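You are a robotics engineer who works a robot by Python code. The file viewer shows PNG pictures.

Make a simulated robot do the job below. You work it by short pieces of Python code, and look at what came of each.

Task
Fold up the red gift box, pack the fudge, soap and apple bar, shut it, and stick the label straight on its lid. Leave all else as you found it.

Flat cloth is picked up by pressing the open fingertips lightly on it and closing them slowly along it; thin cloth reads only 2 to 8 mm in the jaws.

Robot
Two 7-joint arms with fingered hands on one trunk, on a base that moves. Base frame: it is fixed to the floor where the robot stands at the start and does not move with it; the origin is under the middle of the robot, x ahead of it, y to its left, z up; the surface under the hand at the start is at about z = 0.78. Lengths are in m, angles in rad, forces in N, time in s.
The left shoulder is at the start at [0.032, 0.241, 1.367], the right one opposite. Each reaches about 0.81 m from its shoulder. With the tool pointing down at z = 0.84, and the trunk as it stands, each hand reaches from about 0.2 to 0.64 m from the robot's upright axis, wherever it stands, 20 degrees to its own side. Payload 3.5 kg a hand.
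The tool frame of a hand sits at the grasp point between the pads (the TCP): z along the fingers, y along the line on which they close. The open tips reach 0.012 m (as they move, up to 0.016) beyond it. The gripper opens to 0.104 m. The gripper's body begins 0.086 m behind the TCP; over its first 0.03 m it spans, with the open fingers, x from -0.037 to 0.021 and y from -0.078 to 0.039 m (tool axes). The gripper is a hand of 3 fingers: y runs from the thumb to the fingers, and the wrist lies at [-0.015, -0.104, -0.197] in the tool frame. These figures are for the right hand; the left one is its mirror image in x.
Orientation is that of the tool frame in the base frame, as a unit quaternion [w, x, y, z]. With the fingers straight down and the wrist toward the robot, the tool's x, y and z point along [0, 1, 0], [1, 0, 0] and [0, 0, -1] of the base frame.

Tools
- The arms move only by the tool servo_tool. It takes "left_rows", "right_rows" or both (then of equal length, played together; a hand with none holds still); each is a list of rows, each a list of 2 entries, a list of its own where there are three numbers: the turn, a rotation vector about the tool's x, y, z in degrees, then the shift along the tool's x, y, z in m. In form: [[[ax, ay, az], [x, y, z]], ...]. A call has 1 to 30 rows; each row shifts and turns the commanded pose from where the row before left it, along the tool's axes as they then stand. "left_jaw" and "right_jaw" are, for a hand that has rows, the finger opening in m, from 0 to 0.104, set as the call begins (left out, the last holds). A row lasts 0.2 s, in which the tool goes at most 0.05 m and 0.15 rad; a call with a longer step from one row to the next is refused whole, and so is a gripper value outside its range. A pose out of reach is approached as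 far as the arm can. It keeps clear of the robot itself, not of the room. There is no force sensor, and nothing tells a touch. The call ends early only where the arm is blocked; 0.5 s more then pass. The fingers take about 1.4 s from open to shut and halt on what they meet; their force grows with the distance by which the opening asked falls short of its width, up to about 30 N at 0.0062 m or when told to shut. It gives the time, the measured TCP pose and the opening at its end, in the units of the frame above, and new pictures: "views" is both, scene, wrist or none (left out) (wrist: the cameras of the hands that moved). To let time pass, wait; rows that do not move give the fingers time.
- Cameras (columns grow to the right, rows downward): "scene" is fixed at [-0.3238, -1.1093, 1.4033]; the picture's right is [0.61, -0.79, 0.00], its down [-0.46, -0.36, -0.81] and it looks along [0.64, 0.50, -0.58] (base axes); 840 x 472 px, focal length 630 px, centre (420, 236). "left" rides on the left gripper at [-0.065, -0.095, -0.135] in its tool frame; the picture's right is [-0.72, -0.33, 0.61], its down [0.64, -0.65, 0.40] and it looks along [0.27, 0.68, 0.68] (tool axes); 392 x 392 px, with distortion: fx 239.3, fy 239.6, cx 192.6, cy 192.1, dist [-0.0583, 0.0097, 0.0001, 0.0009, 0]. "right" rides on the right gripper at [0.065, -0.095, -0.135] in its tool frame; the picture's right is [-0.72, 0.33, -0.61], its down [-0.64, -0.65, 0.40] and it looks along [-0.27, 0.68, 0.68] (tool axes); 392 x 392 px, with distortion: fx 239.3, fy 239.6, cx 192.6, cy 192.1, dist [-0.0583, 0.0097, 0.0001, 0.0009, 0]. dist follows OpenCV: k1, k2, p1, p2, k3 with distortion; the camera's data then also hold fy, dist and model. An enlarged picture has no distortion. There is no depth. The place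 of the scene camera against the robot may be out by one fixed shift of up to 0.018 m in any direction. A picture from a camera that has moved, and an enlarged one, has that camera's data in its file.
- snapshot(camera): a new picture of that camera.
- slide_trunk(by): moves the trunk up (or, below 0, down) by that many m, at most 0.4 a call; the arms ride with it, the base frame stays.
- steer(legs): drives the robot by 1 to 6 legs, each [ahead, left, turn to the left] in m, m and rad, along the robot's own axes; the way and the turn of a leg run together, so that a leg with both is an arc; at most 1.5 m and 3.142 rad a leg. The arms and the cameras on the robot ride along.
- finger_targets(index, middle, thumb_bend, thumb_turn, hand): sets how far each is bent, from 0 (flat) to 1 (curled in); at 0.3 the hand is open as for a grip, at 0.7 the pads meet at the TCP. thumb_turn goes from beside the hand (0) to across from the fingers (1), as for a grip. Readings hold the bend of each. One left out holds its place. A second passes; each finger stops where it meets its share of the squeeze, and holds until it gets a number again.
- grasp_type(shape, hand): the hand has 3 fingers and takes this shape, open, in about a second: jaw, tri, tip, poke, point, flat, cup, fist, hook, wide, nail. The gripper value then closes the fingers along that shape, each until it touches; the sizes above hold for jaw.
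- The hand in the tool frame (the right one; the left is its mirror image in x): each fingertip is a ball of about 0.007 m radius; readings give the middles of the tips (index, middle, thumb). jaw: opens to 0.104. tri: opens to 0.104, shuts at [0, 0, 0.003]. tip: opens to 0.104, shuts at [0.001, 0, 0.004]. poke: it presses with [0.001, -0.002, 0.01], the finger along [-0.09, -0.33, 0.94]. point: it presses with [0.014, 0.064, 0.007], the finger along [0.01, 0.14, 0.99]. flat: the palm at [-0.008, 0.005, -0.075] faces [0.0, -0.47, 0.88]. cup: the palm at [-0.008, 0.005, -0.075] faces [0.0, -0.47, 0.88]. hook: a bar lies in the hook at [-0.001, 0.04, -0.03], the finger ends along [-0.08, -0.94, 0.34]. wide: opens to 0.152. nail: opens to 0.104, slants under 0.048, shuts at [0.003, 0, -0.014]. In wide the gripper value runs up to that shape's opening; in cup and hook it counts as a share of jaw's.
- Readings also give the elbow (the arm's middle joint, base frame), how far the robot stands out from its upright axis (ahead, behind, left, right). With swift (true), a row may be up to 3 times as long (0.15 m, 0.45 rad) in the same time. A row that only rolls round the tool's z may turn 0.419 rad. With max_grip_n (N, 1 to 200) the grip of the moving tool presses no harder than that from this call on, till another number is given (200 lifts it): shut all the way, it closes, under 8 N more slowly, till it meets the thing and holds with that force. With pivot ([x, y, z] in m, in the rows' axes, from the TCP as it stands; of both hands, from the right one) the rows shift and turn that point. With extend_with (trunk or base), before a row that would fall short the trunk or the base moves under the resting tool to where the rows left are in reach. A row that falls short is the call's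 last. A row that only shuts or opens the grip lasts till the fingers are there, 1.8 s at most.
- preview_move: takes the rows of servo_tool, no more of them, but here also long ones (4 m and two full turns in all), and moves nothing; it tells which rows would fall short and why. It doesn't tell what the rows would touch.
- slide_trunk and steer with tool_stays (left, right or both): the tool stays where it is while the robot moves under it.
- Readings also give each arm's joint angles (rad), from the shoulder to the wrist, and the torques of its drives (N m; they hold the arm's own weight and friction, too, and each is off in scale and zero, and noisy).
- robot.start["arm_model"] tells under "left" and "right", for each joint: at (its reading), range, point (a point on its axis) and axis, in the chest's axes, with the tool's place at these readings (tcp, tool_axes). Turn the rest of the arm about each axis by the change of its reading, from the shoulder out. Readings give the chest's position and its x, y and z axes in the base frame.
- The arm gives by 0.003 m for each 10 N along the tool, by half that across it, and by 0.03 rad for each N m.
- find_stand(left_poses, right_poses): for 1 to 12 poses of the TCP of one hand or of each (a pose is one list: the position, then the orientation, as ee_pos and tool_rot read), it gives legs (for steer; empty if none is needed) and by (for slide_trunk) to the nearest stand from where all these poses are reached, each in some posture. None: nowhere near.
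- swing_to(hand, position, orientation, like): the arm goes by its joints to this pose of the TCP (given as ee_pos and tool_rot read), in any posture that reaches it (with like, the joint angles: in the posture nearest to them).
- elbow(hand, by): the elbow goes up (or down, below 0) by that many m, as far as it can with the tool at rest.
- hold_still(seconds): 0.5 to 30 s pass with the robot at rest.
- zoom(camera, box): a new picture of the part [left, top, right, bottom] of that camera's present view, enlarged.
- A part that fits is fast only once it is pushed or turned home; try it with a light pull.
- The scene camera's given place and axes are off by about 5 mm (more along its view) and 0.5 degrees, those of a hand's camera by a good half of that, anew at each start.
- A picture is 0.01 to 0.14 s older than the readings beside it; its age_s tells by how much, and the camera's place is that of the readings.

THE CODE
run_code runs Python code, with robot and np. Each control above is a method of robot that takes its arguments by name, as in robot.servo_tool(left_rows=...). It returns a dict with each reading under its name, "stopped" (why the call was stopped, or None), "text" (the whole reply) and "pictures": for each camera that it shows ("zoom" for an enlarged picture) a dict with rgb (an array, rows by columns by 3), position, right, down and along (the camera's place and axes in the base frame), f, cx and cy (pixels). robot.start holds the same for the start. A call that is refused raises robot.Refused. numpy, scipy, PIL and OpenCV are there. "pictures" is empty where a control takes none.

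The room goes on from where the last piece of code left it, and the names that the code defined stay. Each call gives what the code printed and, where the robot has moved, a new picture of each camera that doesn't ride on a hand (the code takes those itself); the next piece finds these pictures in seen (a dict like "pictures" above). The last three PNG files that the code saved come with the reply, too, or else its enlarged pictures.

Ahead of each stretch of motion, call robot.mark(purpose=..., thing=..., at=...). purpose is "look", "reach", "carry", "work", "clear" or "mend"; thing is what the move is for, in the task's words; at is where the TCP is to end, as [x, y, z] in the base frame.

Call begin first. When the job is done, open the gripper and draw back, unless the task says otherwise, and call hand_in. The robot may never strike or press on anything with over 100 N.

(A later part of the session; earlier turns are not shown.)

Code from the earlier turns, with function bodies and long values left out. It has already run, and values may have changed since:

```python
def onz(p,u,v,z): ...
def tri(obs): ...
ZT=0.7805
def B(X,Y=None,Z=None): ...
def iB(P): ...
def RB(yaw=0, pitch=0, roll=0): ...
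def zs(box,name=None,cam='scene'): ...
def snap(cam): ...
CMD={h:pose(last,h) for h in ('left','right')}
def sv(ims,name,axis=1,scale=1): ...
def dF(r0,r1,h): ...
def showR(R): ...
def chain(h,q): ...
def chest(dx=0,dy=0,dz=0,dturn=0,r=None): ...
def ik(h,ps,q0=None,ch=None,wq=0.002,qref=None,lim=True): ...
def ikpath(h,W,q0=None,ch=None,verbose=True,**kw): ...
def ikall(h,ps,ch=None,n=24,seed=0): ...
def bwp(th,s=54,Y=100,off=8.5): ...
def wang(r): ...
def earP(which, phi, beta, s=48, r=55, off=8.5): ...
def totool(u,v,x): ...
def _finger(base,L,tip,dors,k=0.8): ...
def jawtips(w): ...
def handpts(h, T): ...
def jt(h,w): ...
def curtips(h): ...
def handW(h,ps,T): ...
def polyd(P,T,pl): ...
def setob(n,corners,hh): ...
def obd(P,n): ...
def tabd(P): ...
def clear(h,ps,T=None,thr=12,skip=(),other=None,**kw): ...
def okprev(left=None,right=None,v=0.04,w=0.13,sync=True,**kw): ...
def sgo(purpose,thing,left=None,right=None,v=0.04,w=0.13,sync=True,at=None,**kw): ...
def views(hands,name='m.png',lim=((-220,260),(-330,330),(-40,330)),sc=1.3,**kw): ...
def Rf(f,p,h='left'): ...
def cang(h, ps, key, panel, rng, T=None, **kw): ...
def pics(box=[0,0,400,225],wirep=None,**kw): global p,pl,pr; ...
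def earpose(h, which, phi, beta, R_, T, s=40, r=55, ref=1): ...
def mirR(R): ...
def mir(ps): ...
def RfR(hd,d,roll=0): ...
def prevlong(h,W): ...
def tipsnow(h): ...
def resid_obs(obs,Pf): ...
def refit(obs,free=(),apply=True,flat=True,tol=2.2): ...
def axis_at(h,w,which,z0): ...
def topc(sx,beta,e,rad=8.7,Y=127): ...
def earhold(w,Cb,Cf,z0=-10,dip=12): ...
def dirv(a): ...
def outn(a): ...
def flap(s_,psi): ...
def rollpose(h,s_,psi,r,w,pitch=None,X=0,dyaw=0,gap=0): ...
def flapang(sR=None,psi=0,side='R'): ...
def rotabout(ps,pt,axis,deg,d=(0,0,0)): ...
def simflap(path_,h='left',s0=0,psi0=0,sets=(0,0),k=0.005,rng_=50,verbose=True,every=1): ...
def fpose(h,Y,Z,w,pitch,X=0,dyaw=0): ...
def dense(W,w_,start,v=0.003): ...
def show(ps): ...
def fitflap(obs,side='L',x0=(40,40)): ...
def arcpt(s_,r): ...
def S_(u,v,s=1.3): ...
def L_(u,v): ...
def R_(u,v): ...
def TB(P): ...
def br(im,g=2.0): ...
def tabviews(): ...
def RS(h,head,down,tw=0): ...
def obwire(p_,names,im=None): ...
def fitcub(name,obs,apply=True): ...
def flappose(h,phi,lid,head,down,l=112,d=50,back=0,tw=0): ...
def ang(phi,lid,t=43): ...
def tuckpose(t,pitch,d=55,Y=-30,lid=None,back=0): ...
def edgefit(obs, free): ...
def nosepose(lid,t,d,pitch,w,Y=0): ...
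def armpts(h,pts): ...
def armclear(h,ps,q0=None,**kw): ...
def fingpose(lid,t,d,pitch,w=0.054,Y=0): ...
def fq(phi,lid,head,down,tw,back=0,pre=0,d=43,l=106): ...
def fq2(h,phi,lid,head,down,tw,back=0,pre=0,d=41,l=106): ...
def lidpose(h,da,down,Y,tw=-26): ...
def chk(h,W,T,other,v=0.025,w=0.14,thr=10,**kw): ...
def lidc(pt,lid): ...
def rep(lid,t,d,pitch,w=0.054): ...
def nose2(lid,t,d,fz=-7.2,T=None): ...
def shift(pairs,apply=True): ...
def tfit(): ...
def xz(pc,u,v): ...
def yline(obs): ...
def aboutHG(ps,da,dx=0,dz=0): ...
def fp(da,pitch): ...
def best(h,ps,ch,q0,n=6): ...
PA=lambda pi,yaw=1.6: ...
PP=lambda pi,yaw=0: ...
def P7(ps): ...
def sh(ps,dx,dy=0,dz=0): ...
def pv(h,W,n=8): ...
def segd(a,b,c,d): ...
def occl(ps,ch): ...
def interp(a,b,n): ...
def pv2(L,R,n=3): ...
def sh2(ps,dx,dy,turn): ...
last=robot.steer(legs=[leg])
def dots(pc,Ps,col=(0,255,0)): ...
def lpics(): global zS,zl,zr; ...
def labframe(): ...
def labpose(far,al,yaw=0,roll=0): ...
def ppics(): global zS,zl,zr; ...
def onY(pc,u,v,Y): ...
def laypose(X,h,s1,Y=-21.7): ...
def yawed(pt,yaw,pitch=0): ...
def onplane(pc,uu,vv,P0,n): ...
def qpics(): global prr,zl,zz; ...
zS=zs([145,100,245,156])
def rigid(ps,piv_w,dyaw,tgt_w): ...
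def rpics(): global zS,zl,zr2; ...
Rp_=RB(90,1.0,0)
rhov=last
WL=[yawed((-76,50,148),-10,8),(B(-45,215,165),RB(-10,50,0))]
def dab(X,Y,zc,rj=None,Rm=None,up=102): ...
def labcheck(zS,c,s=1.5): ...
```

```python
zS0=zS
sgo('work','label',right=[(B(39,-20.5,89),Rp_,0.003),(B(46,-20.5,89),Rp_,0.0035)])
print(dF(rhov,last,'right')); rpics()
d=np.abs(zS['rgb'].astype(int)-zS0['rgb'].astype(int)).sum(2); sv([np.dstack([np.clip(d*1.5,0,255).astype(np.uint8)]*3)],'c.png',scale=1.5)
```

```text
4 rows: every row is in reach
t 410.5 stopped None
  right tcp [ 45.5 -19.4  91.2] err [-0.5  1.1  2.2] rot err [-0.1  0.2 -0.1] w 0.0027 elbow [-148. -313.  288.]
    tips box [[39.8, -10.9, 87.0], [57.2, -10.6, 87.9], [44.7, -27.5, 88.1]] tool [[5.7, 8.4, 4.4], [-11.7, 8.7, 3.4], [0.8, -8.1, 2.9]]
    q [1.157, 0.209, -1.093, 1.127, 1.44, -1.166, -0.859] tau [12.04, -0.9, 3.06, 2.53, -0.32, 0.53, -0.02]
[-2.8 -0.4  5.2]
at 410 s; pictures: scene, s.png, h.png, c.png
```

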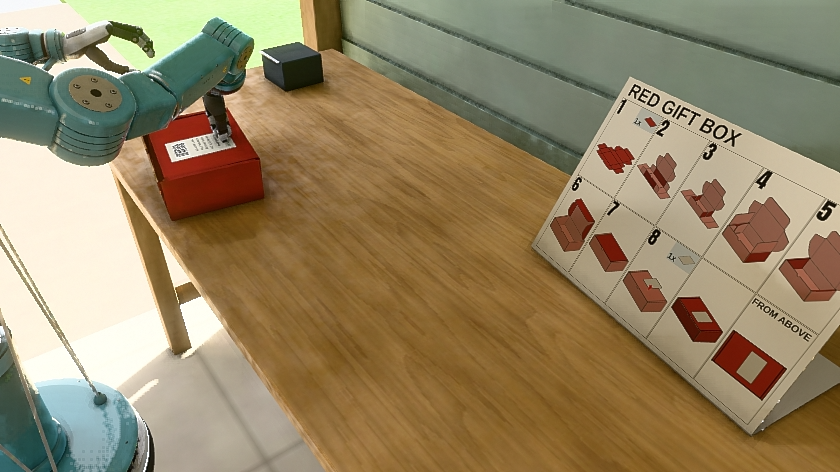

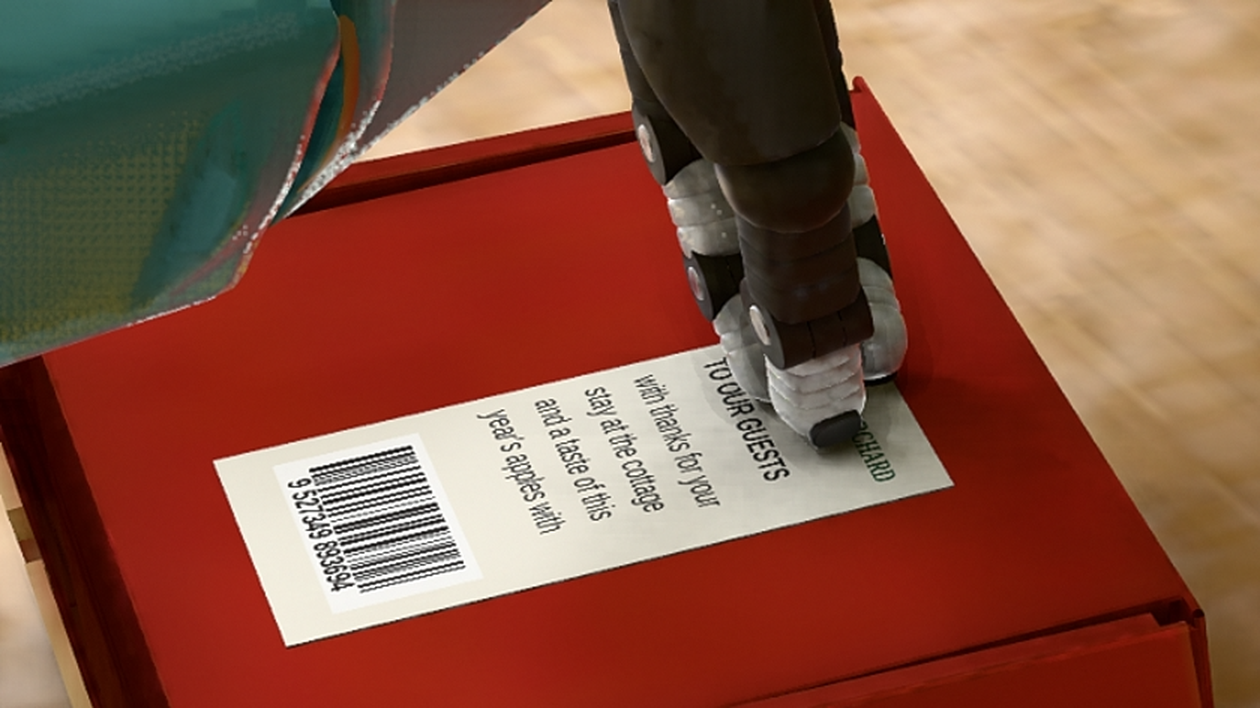

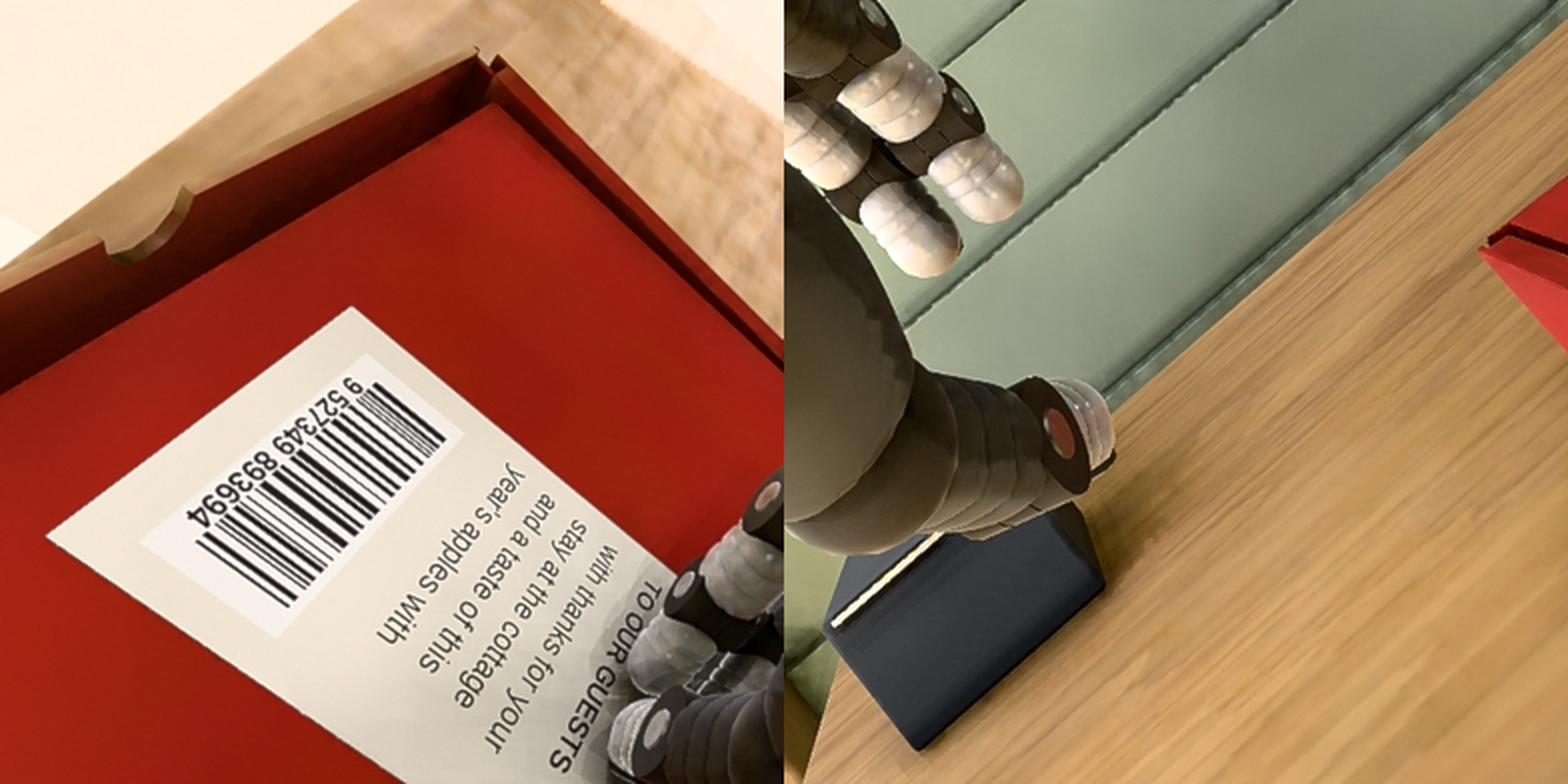

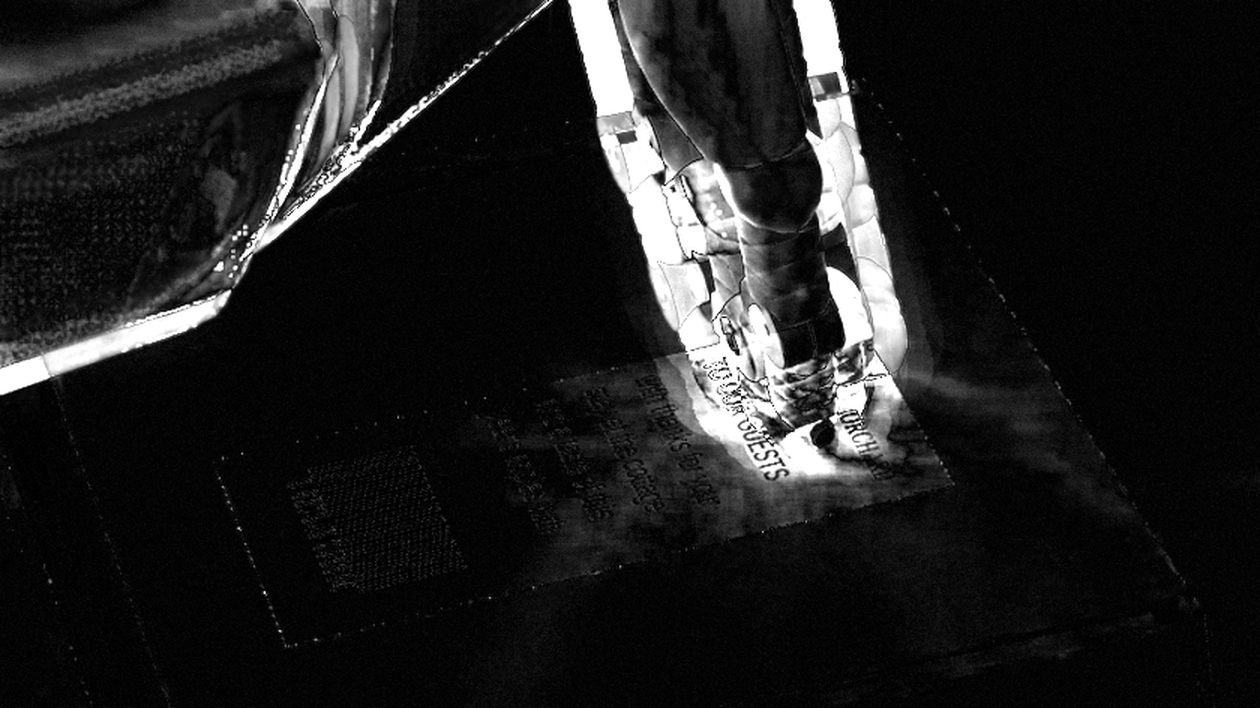

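```python
W=[(B(45,-21,97),Rp_,0.01),(B(5,-35,104),Rp_,0.03),(B(-37,-44,96),Rp_,0.03),(B(-37,-44,84.2),Rp_,0.007),(B(-36,-44,84),Rp_,0.0006),(B(1,-44,85.5),Rp_,0.012),(B(3,-44,85.5),Rp_,0.001),(B(39,-44,86.3),Rp_,0.012)]
sgo('work','label',right=W)
print(dF(rhov,last,'right')); rpics()
```

```text
16 rows: every row is in reach
t 414.2 stopped None
  right tcp [ 37.6 -40.9  91.7] err [-1.4  3.1  5.4] rot err [-0.2  0.3 -0.1] w 0.0049 elbow [-157. -335.  286.]
    tips box [[31.9, -32.4, 87.5], [47.4, -31.7, 87.5], [41.4, -53.5, 87.6]] tool [[5.7, 8.4, 4.4], [-9.8, 9.1, 4.3], [-3.8, -12.7, 3.8]]
    q [1.136, 0.291, -1.096, 1.22, 1.457, -1.166, -0.846] tau [10.47, 1.49, 2.82, 2.03, -0.79, 0.31, -0.13]
[-3.5  1.6  7.1]
at 414 s; pictures: scene, s.png, h.png
```

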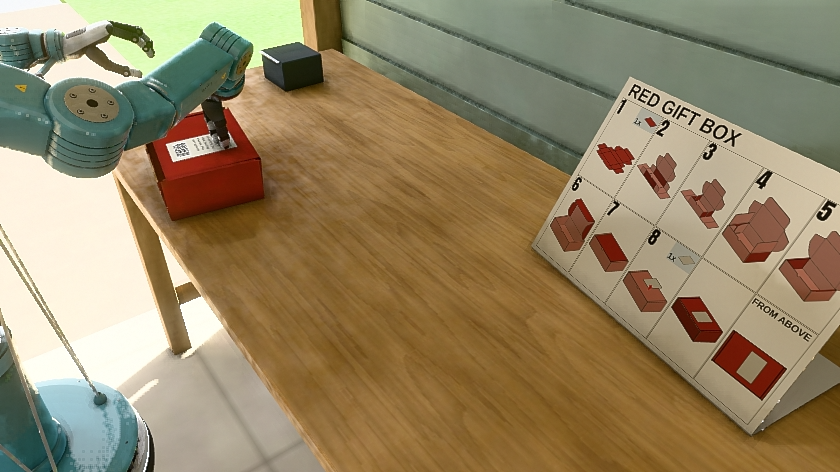

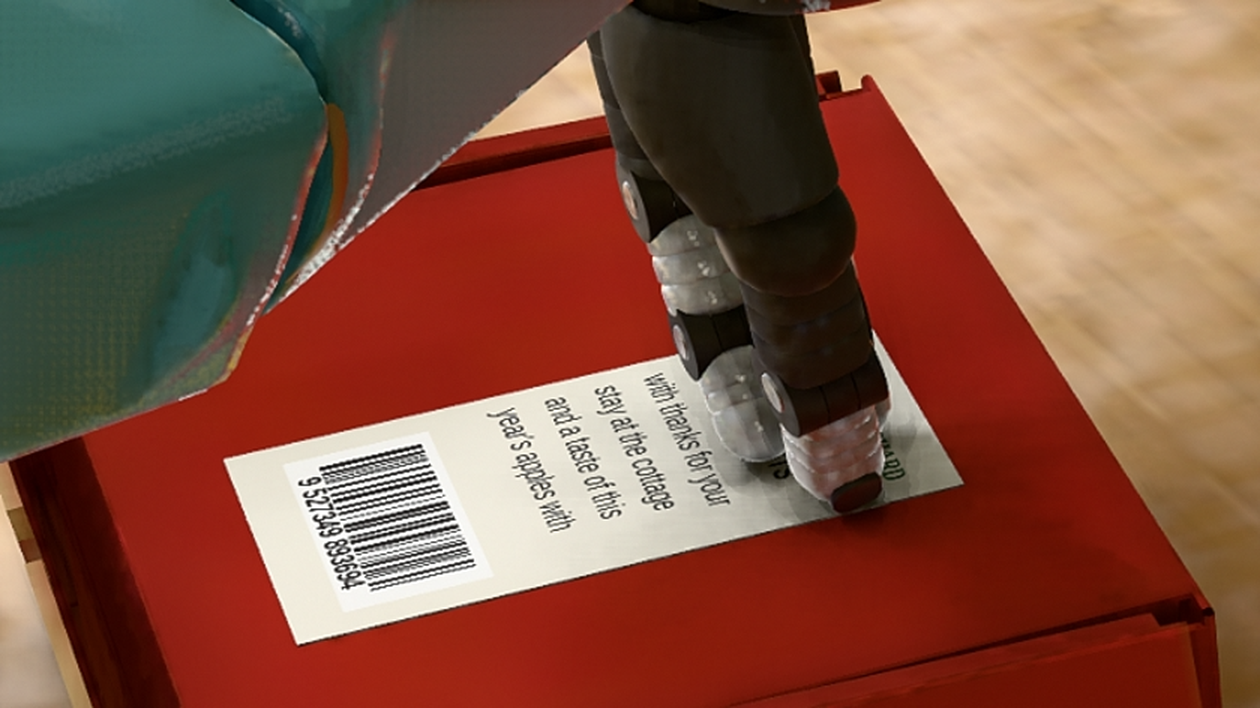

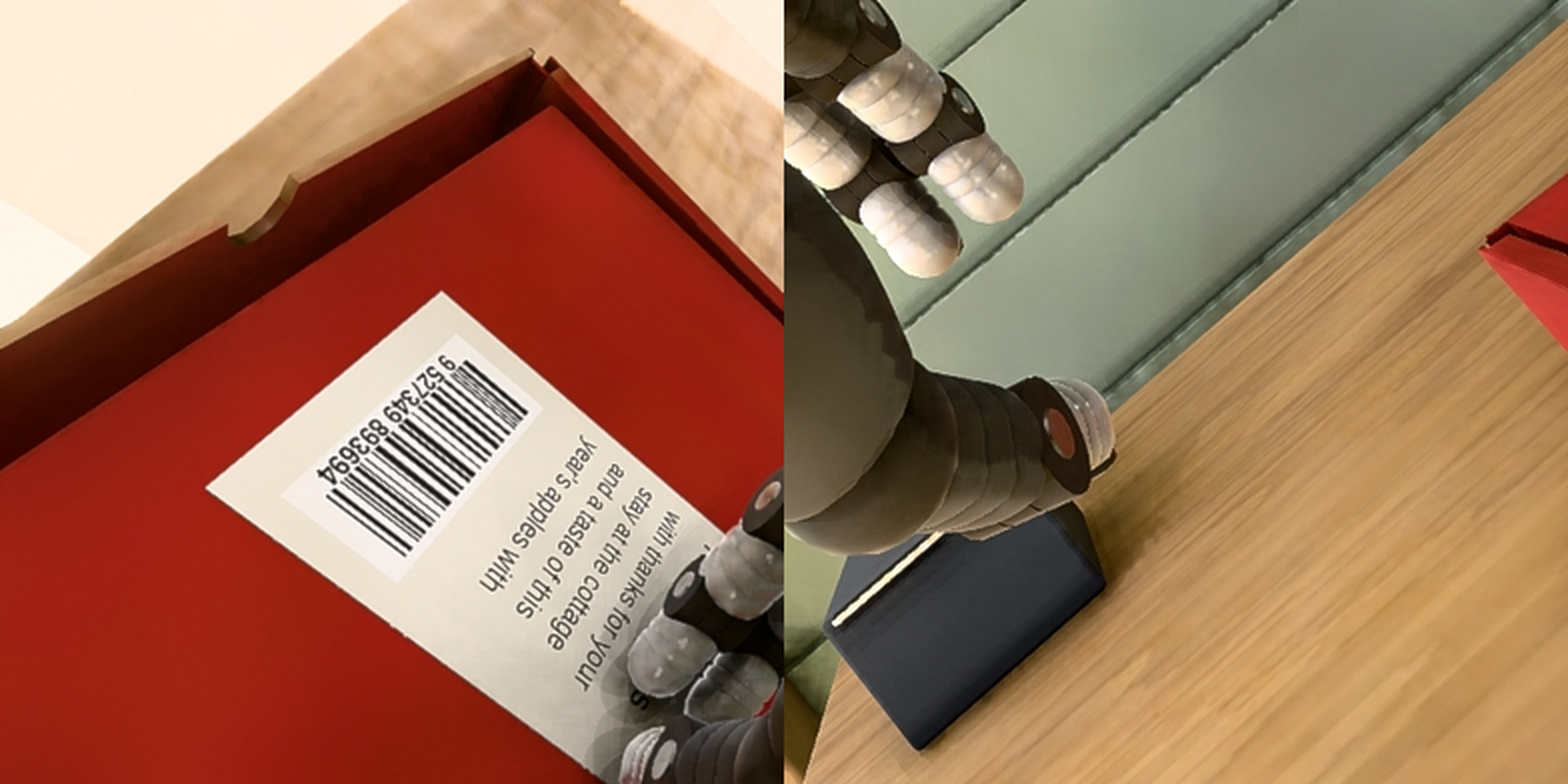

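```python
endR=(B(-40,-260,190),RB(45,5,0))
sgo('clear','label',right=[(B(38,-42,97),Rp_,0.012),(B(34,-52,122),Rp_)],v=0.025,at=endR,quiet=True)
sgo(None,None,right=[endR],v=0.04,rj=0.06)
last=robot.hold_still(seconds=3)
zS=zs([135,95,275,230]); prr=snap('right'); zl=snap('left')
sv([zS['rgb']],'s.png',scale=1.5); sv([prr['rgb'],zl['rgb']],'h.png',scale=2)
```

```text
2 rows: every row is in reach
7 rows: every row is in reach
t 416.9 stopped None
  right tcp [ -40.5 -258.5  188.1] err [-0.5  1.5 -1.9] rot err [-0.2  0.3  0.1] w 0.058 elbow [-308. -555.  357.]
    tips box [[-18.9, -228.2, 187.8], [-6.9, -239.1, 187.9], [-67.4, -285.2, 181.8]] tool [[6.2, 36.5, 3.7], [-10.0, 37.4, 3.6], [0.0, -38.3, 2.8]]
    q [0.86, 1.225, -0.829, 2.201, 1.244, -0.941, 0.138] tau [7.78, 4.33, 5.17, 2.28, 0.04, 0.54, 0.17]
at 420 s; pictures: scene, s.png, h.png
```

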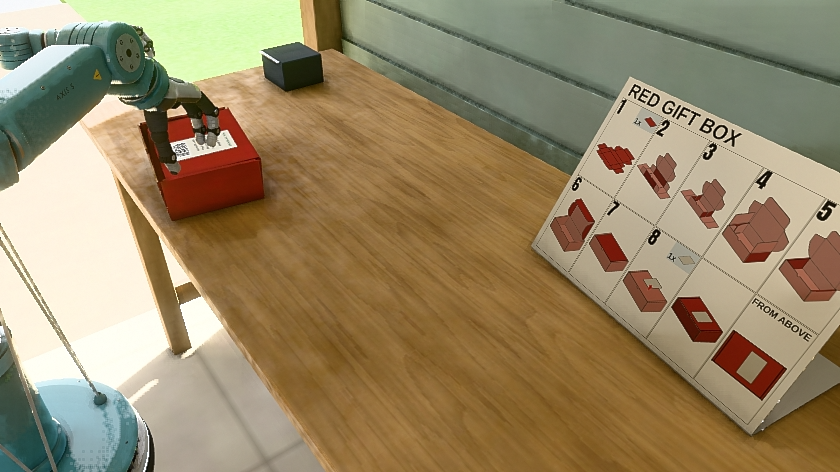

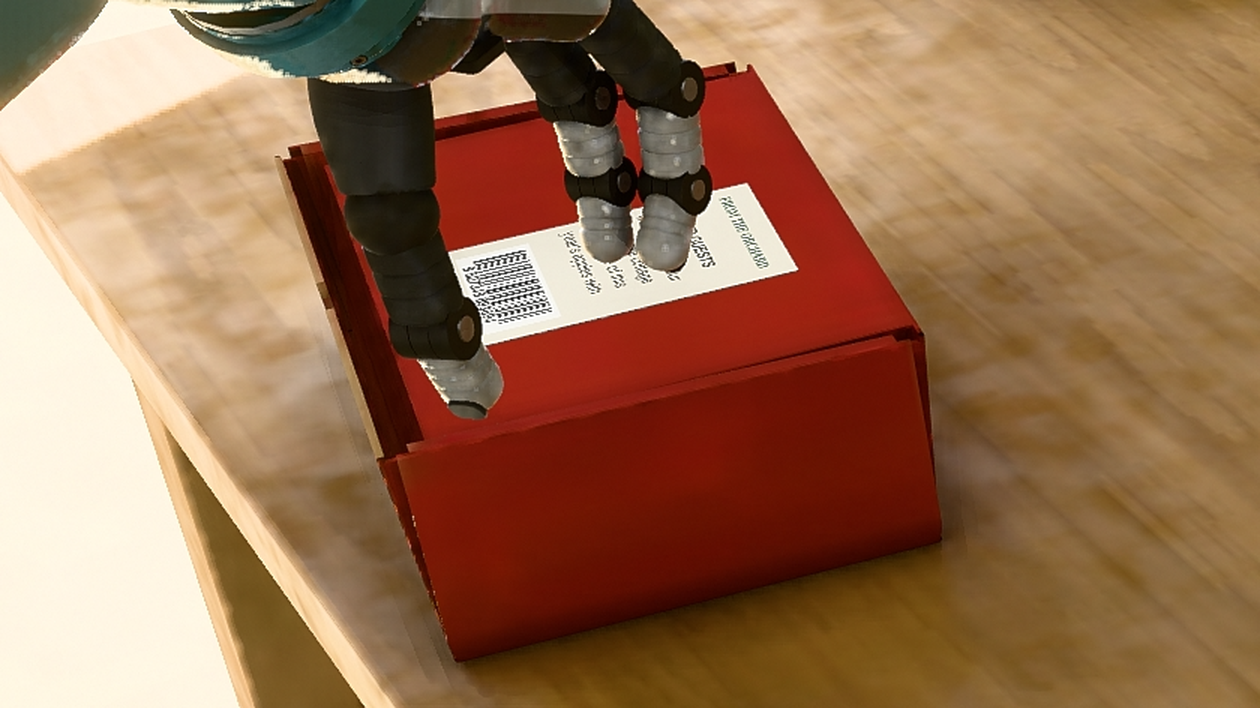

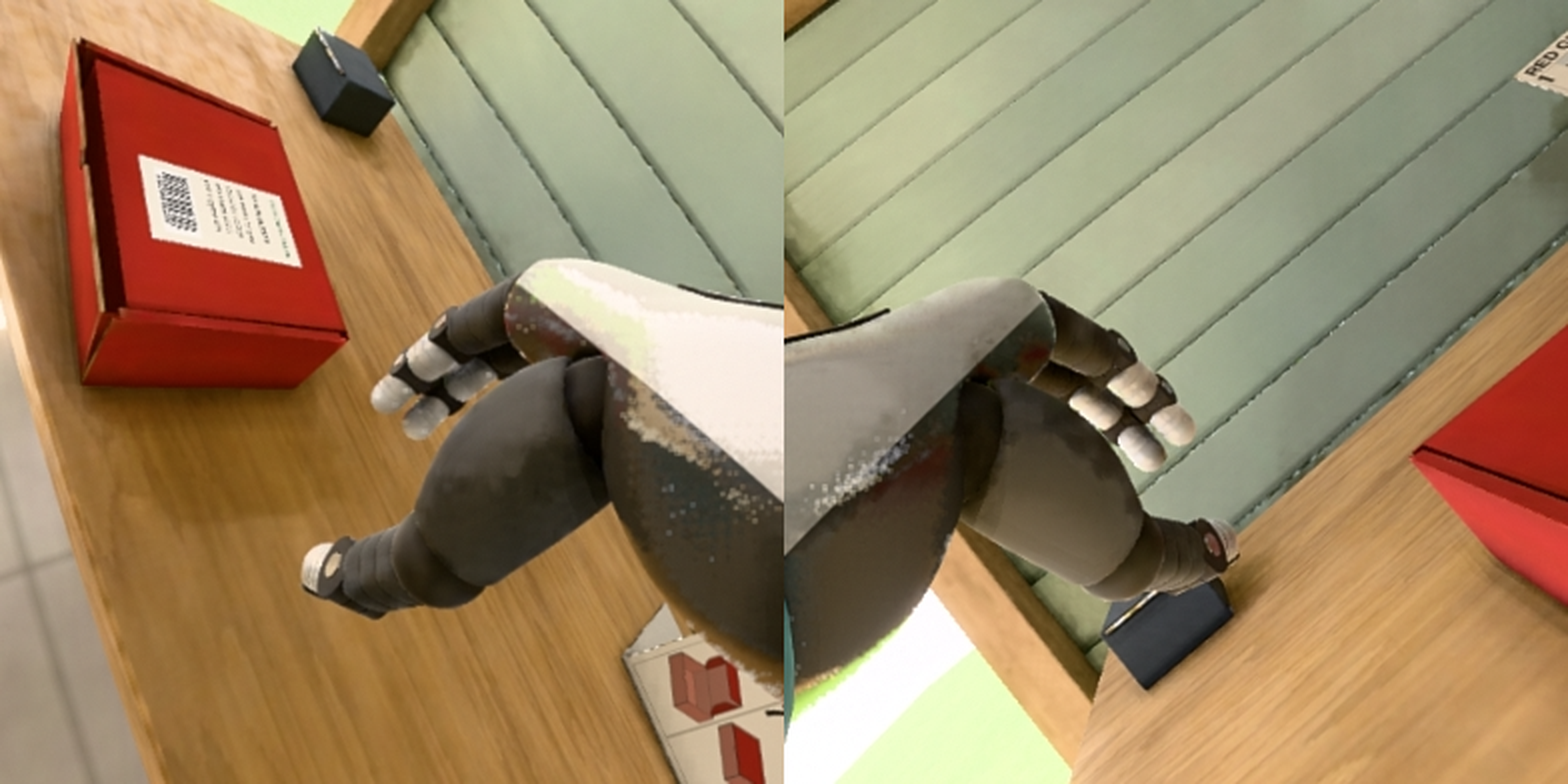

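```python
zr2=zs([15,10,190,205],cam='right'); sv([zr2['rgb']],'h.png',scale=3)
p0=robot.start['pictures']['scene']; pn=snap('scene'); sv([p0['rgb'],pn['rgb']],'s.png',scale=1)
```

```text
at 420 s; pictures: h.png, s.png
```

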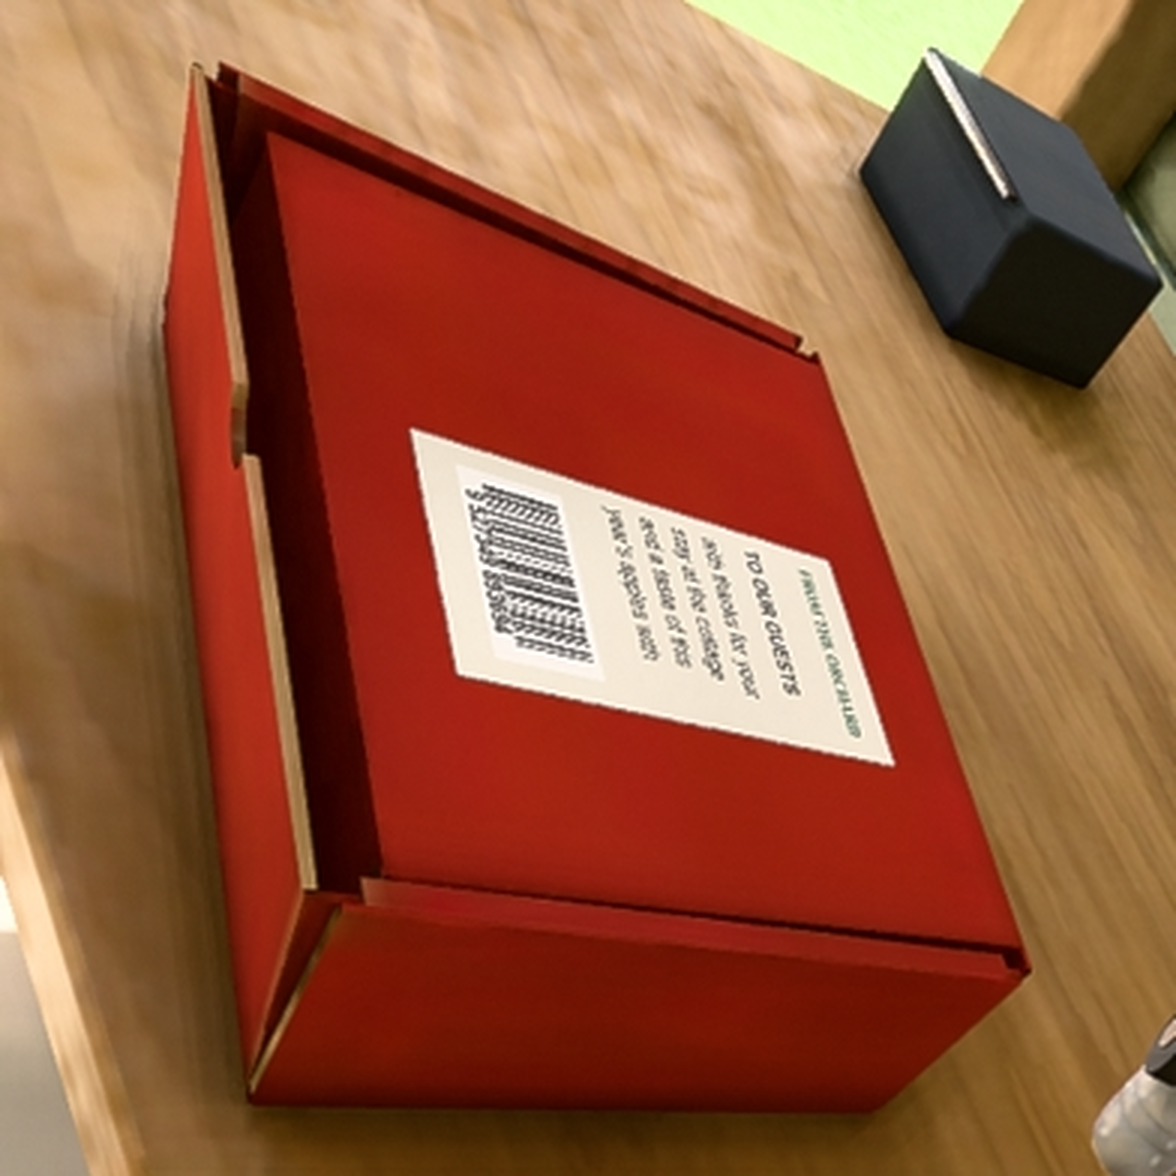

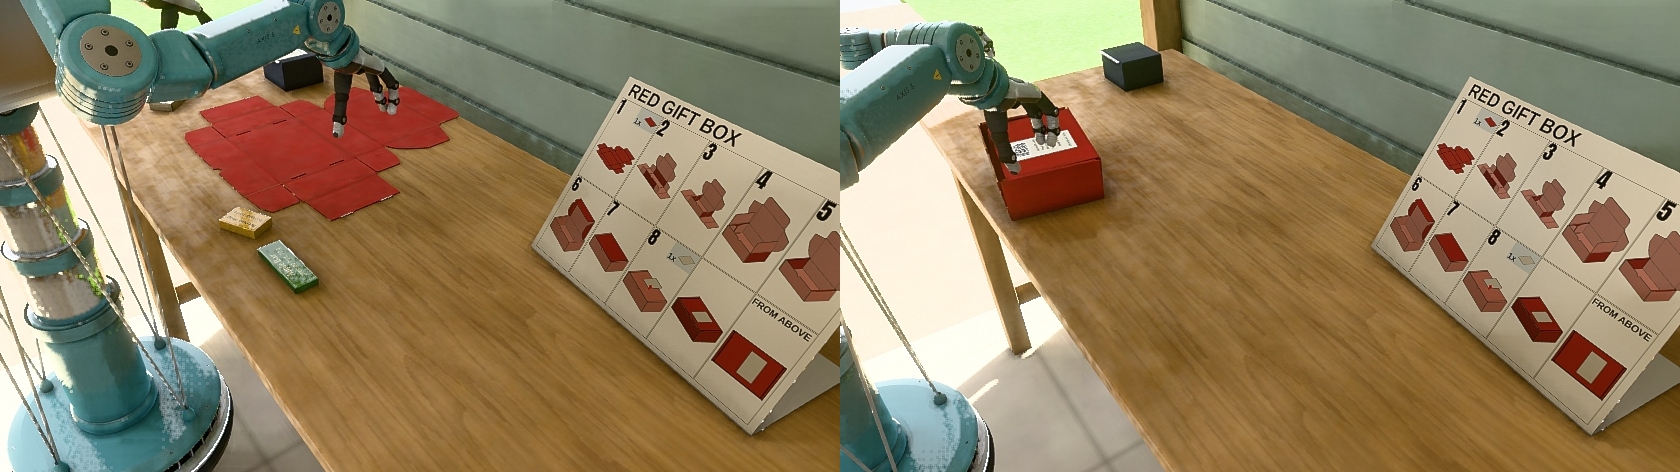

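```python
def P_(u,v,z): return iB(onz(zr2,u/3,v/3,ZT+z/1000))
Q={k:P_(*a) for k,a in {'NL':(410,429,77.5),'FL':(827,559,80.3),'FR':(894,767,80.3),'NR':(457,675,77.5),'lidFL':(267,130,77),'lidFR':(384,876,77),'lidBL':(820,362,80.5),'lidBR':(1021,948,80.5),'wallTopR':(316,888,79),'wallTopL':(203,66,79),'botFR':(248,1103,0),'botBR':(873,1111,0),'topBR':(1031,974,78),'sideTopF':(341,904,79)}.items()}
for k,v in Q.items(): print(k,v.round(1))
ang=lambda a,b:np.degrees(np.arctan2(*(Q[b]-Q[a])[[1,0]]))
print('label long',ang('NL','FL'),ang('NR','FR'),'lid long',ang('lidFL','lidBL'),ang('lidFR','lidBR'))
print('label short',ang('NR','NL')-90,ang('FR','FL')-90,'lid short',ang('lidFR','lidFL')-90,ang('lidBR','lidBL')-90)
for nm,s_,r_ in (('label FR',(798,270),(894,767)),('label FL',(747,183),(827,559)),('wall top R',(383,459),(316,888)),('top BR',(927,333),(1031,974)),('bot FR',(457,662),(248,1103)),('bot BR',(942,539),(873,1111))):
    X,e=tri([(zS,s_[0]/1.5,s_[1]/1.5),(zr2,r_[0]/3,r_[1]/3)]); print(nm,iB(X).round(1),round(e[0]*1000,1))
print('table margin',TB(onz(zS,457/1.5,662/1.5,ZT)))
```

```text
NL [-54.1  17.4  77.5]
FL [59.7 17.8 80.3]
FR [ 59.6 -59.4  80.3]
NR [-54.2 -58.4  77.5]
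lidFL [-75.1 112.7  77. ]
lidFR [ -75.7 -114.9   77. ]
lidBL [ 84.2 115.   80.5]
lidBR [  83.9 -116.3   80.5]
wallTopR [ -88.5 -121.    79. ]
wallTopL [-88.2 124.   79. ]
botFR [ -84.6 -124.9    0. ]
botBR [  81.2 -125.4    0. ]
topBR [  86.9 -122.9   78. ]
sideTopF [ -84.7 -124.    79. ]
label long 0.21992372254978396 -0.5102480372919127 lid long 0.8396448287240231 -0.4986241086543703
label short -0.125275358428226 -0.10781257936139355 lid short -0.15305199098732203 -0.06638319814979354
label FR [ 61.2 -57.8  79.4] 0.6
label FL [62.5 21.6 78. ] 0.5
wall top R [ -87.5 -119.7   77.6] 0.5
top BR [  88.2 -122.1   78.2] 1.2
bot FR [ -83.6 -125.1    1. ] 1.2
bot BR [  80.8 -125.8    1.3] 0.5
table margin [  27.92671922 -172.55782122]
at 420 s; pictures: none, as the robot has not moved
```

Request:
hand_in()

```text
Handed in.
```

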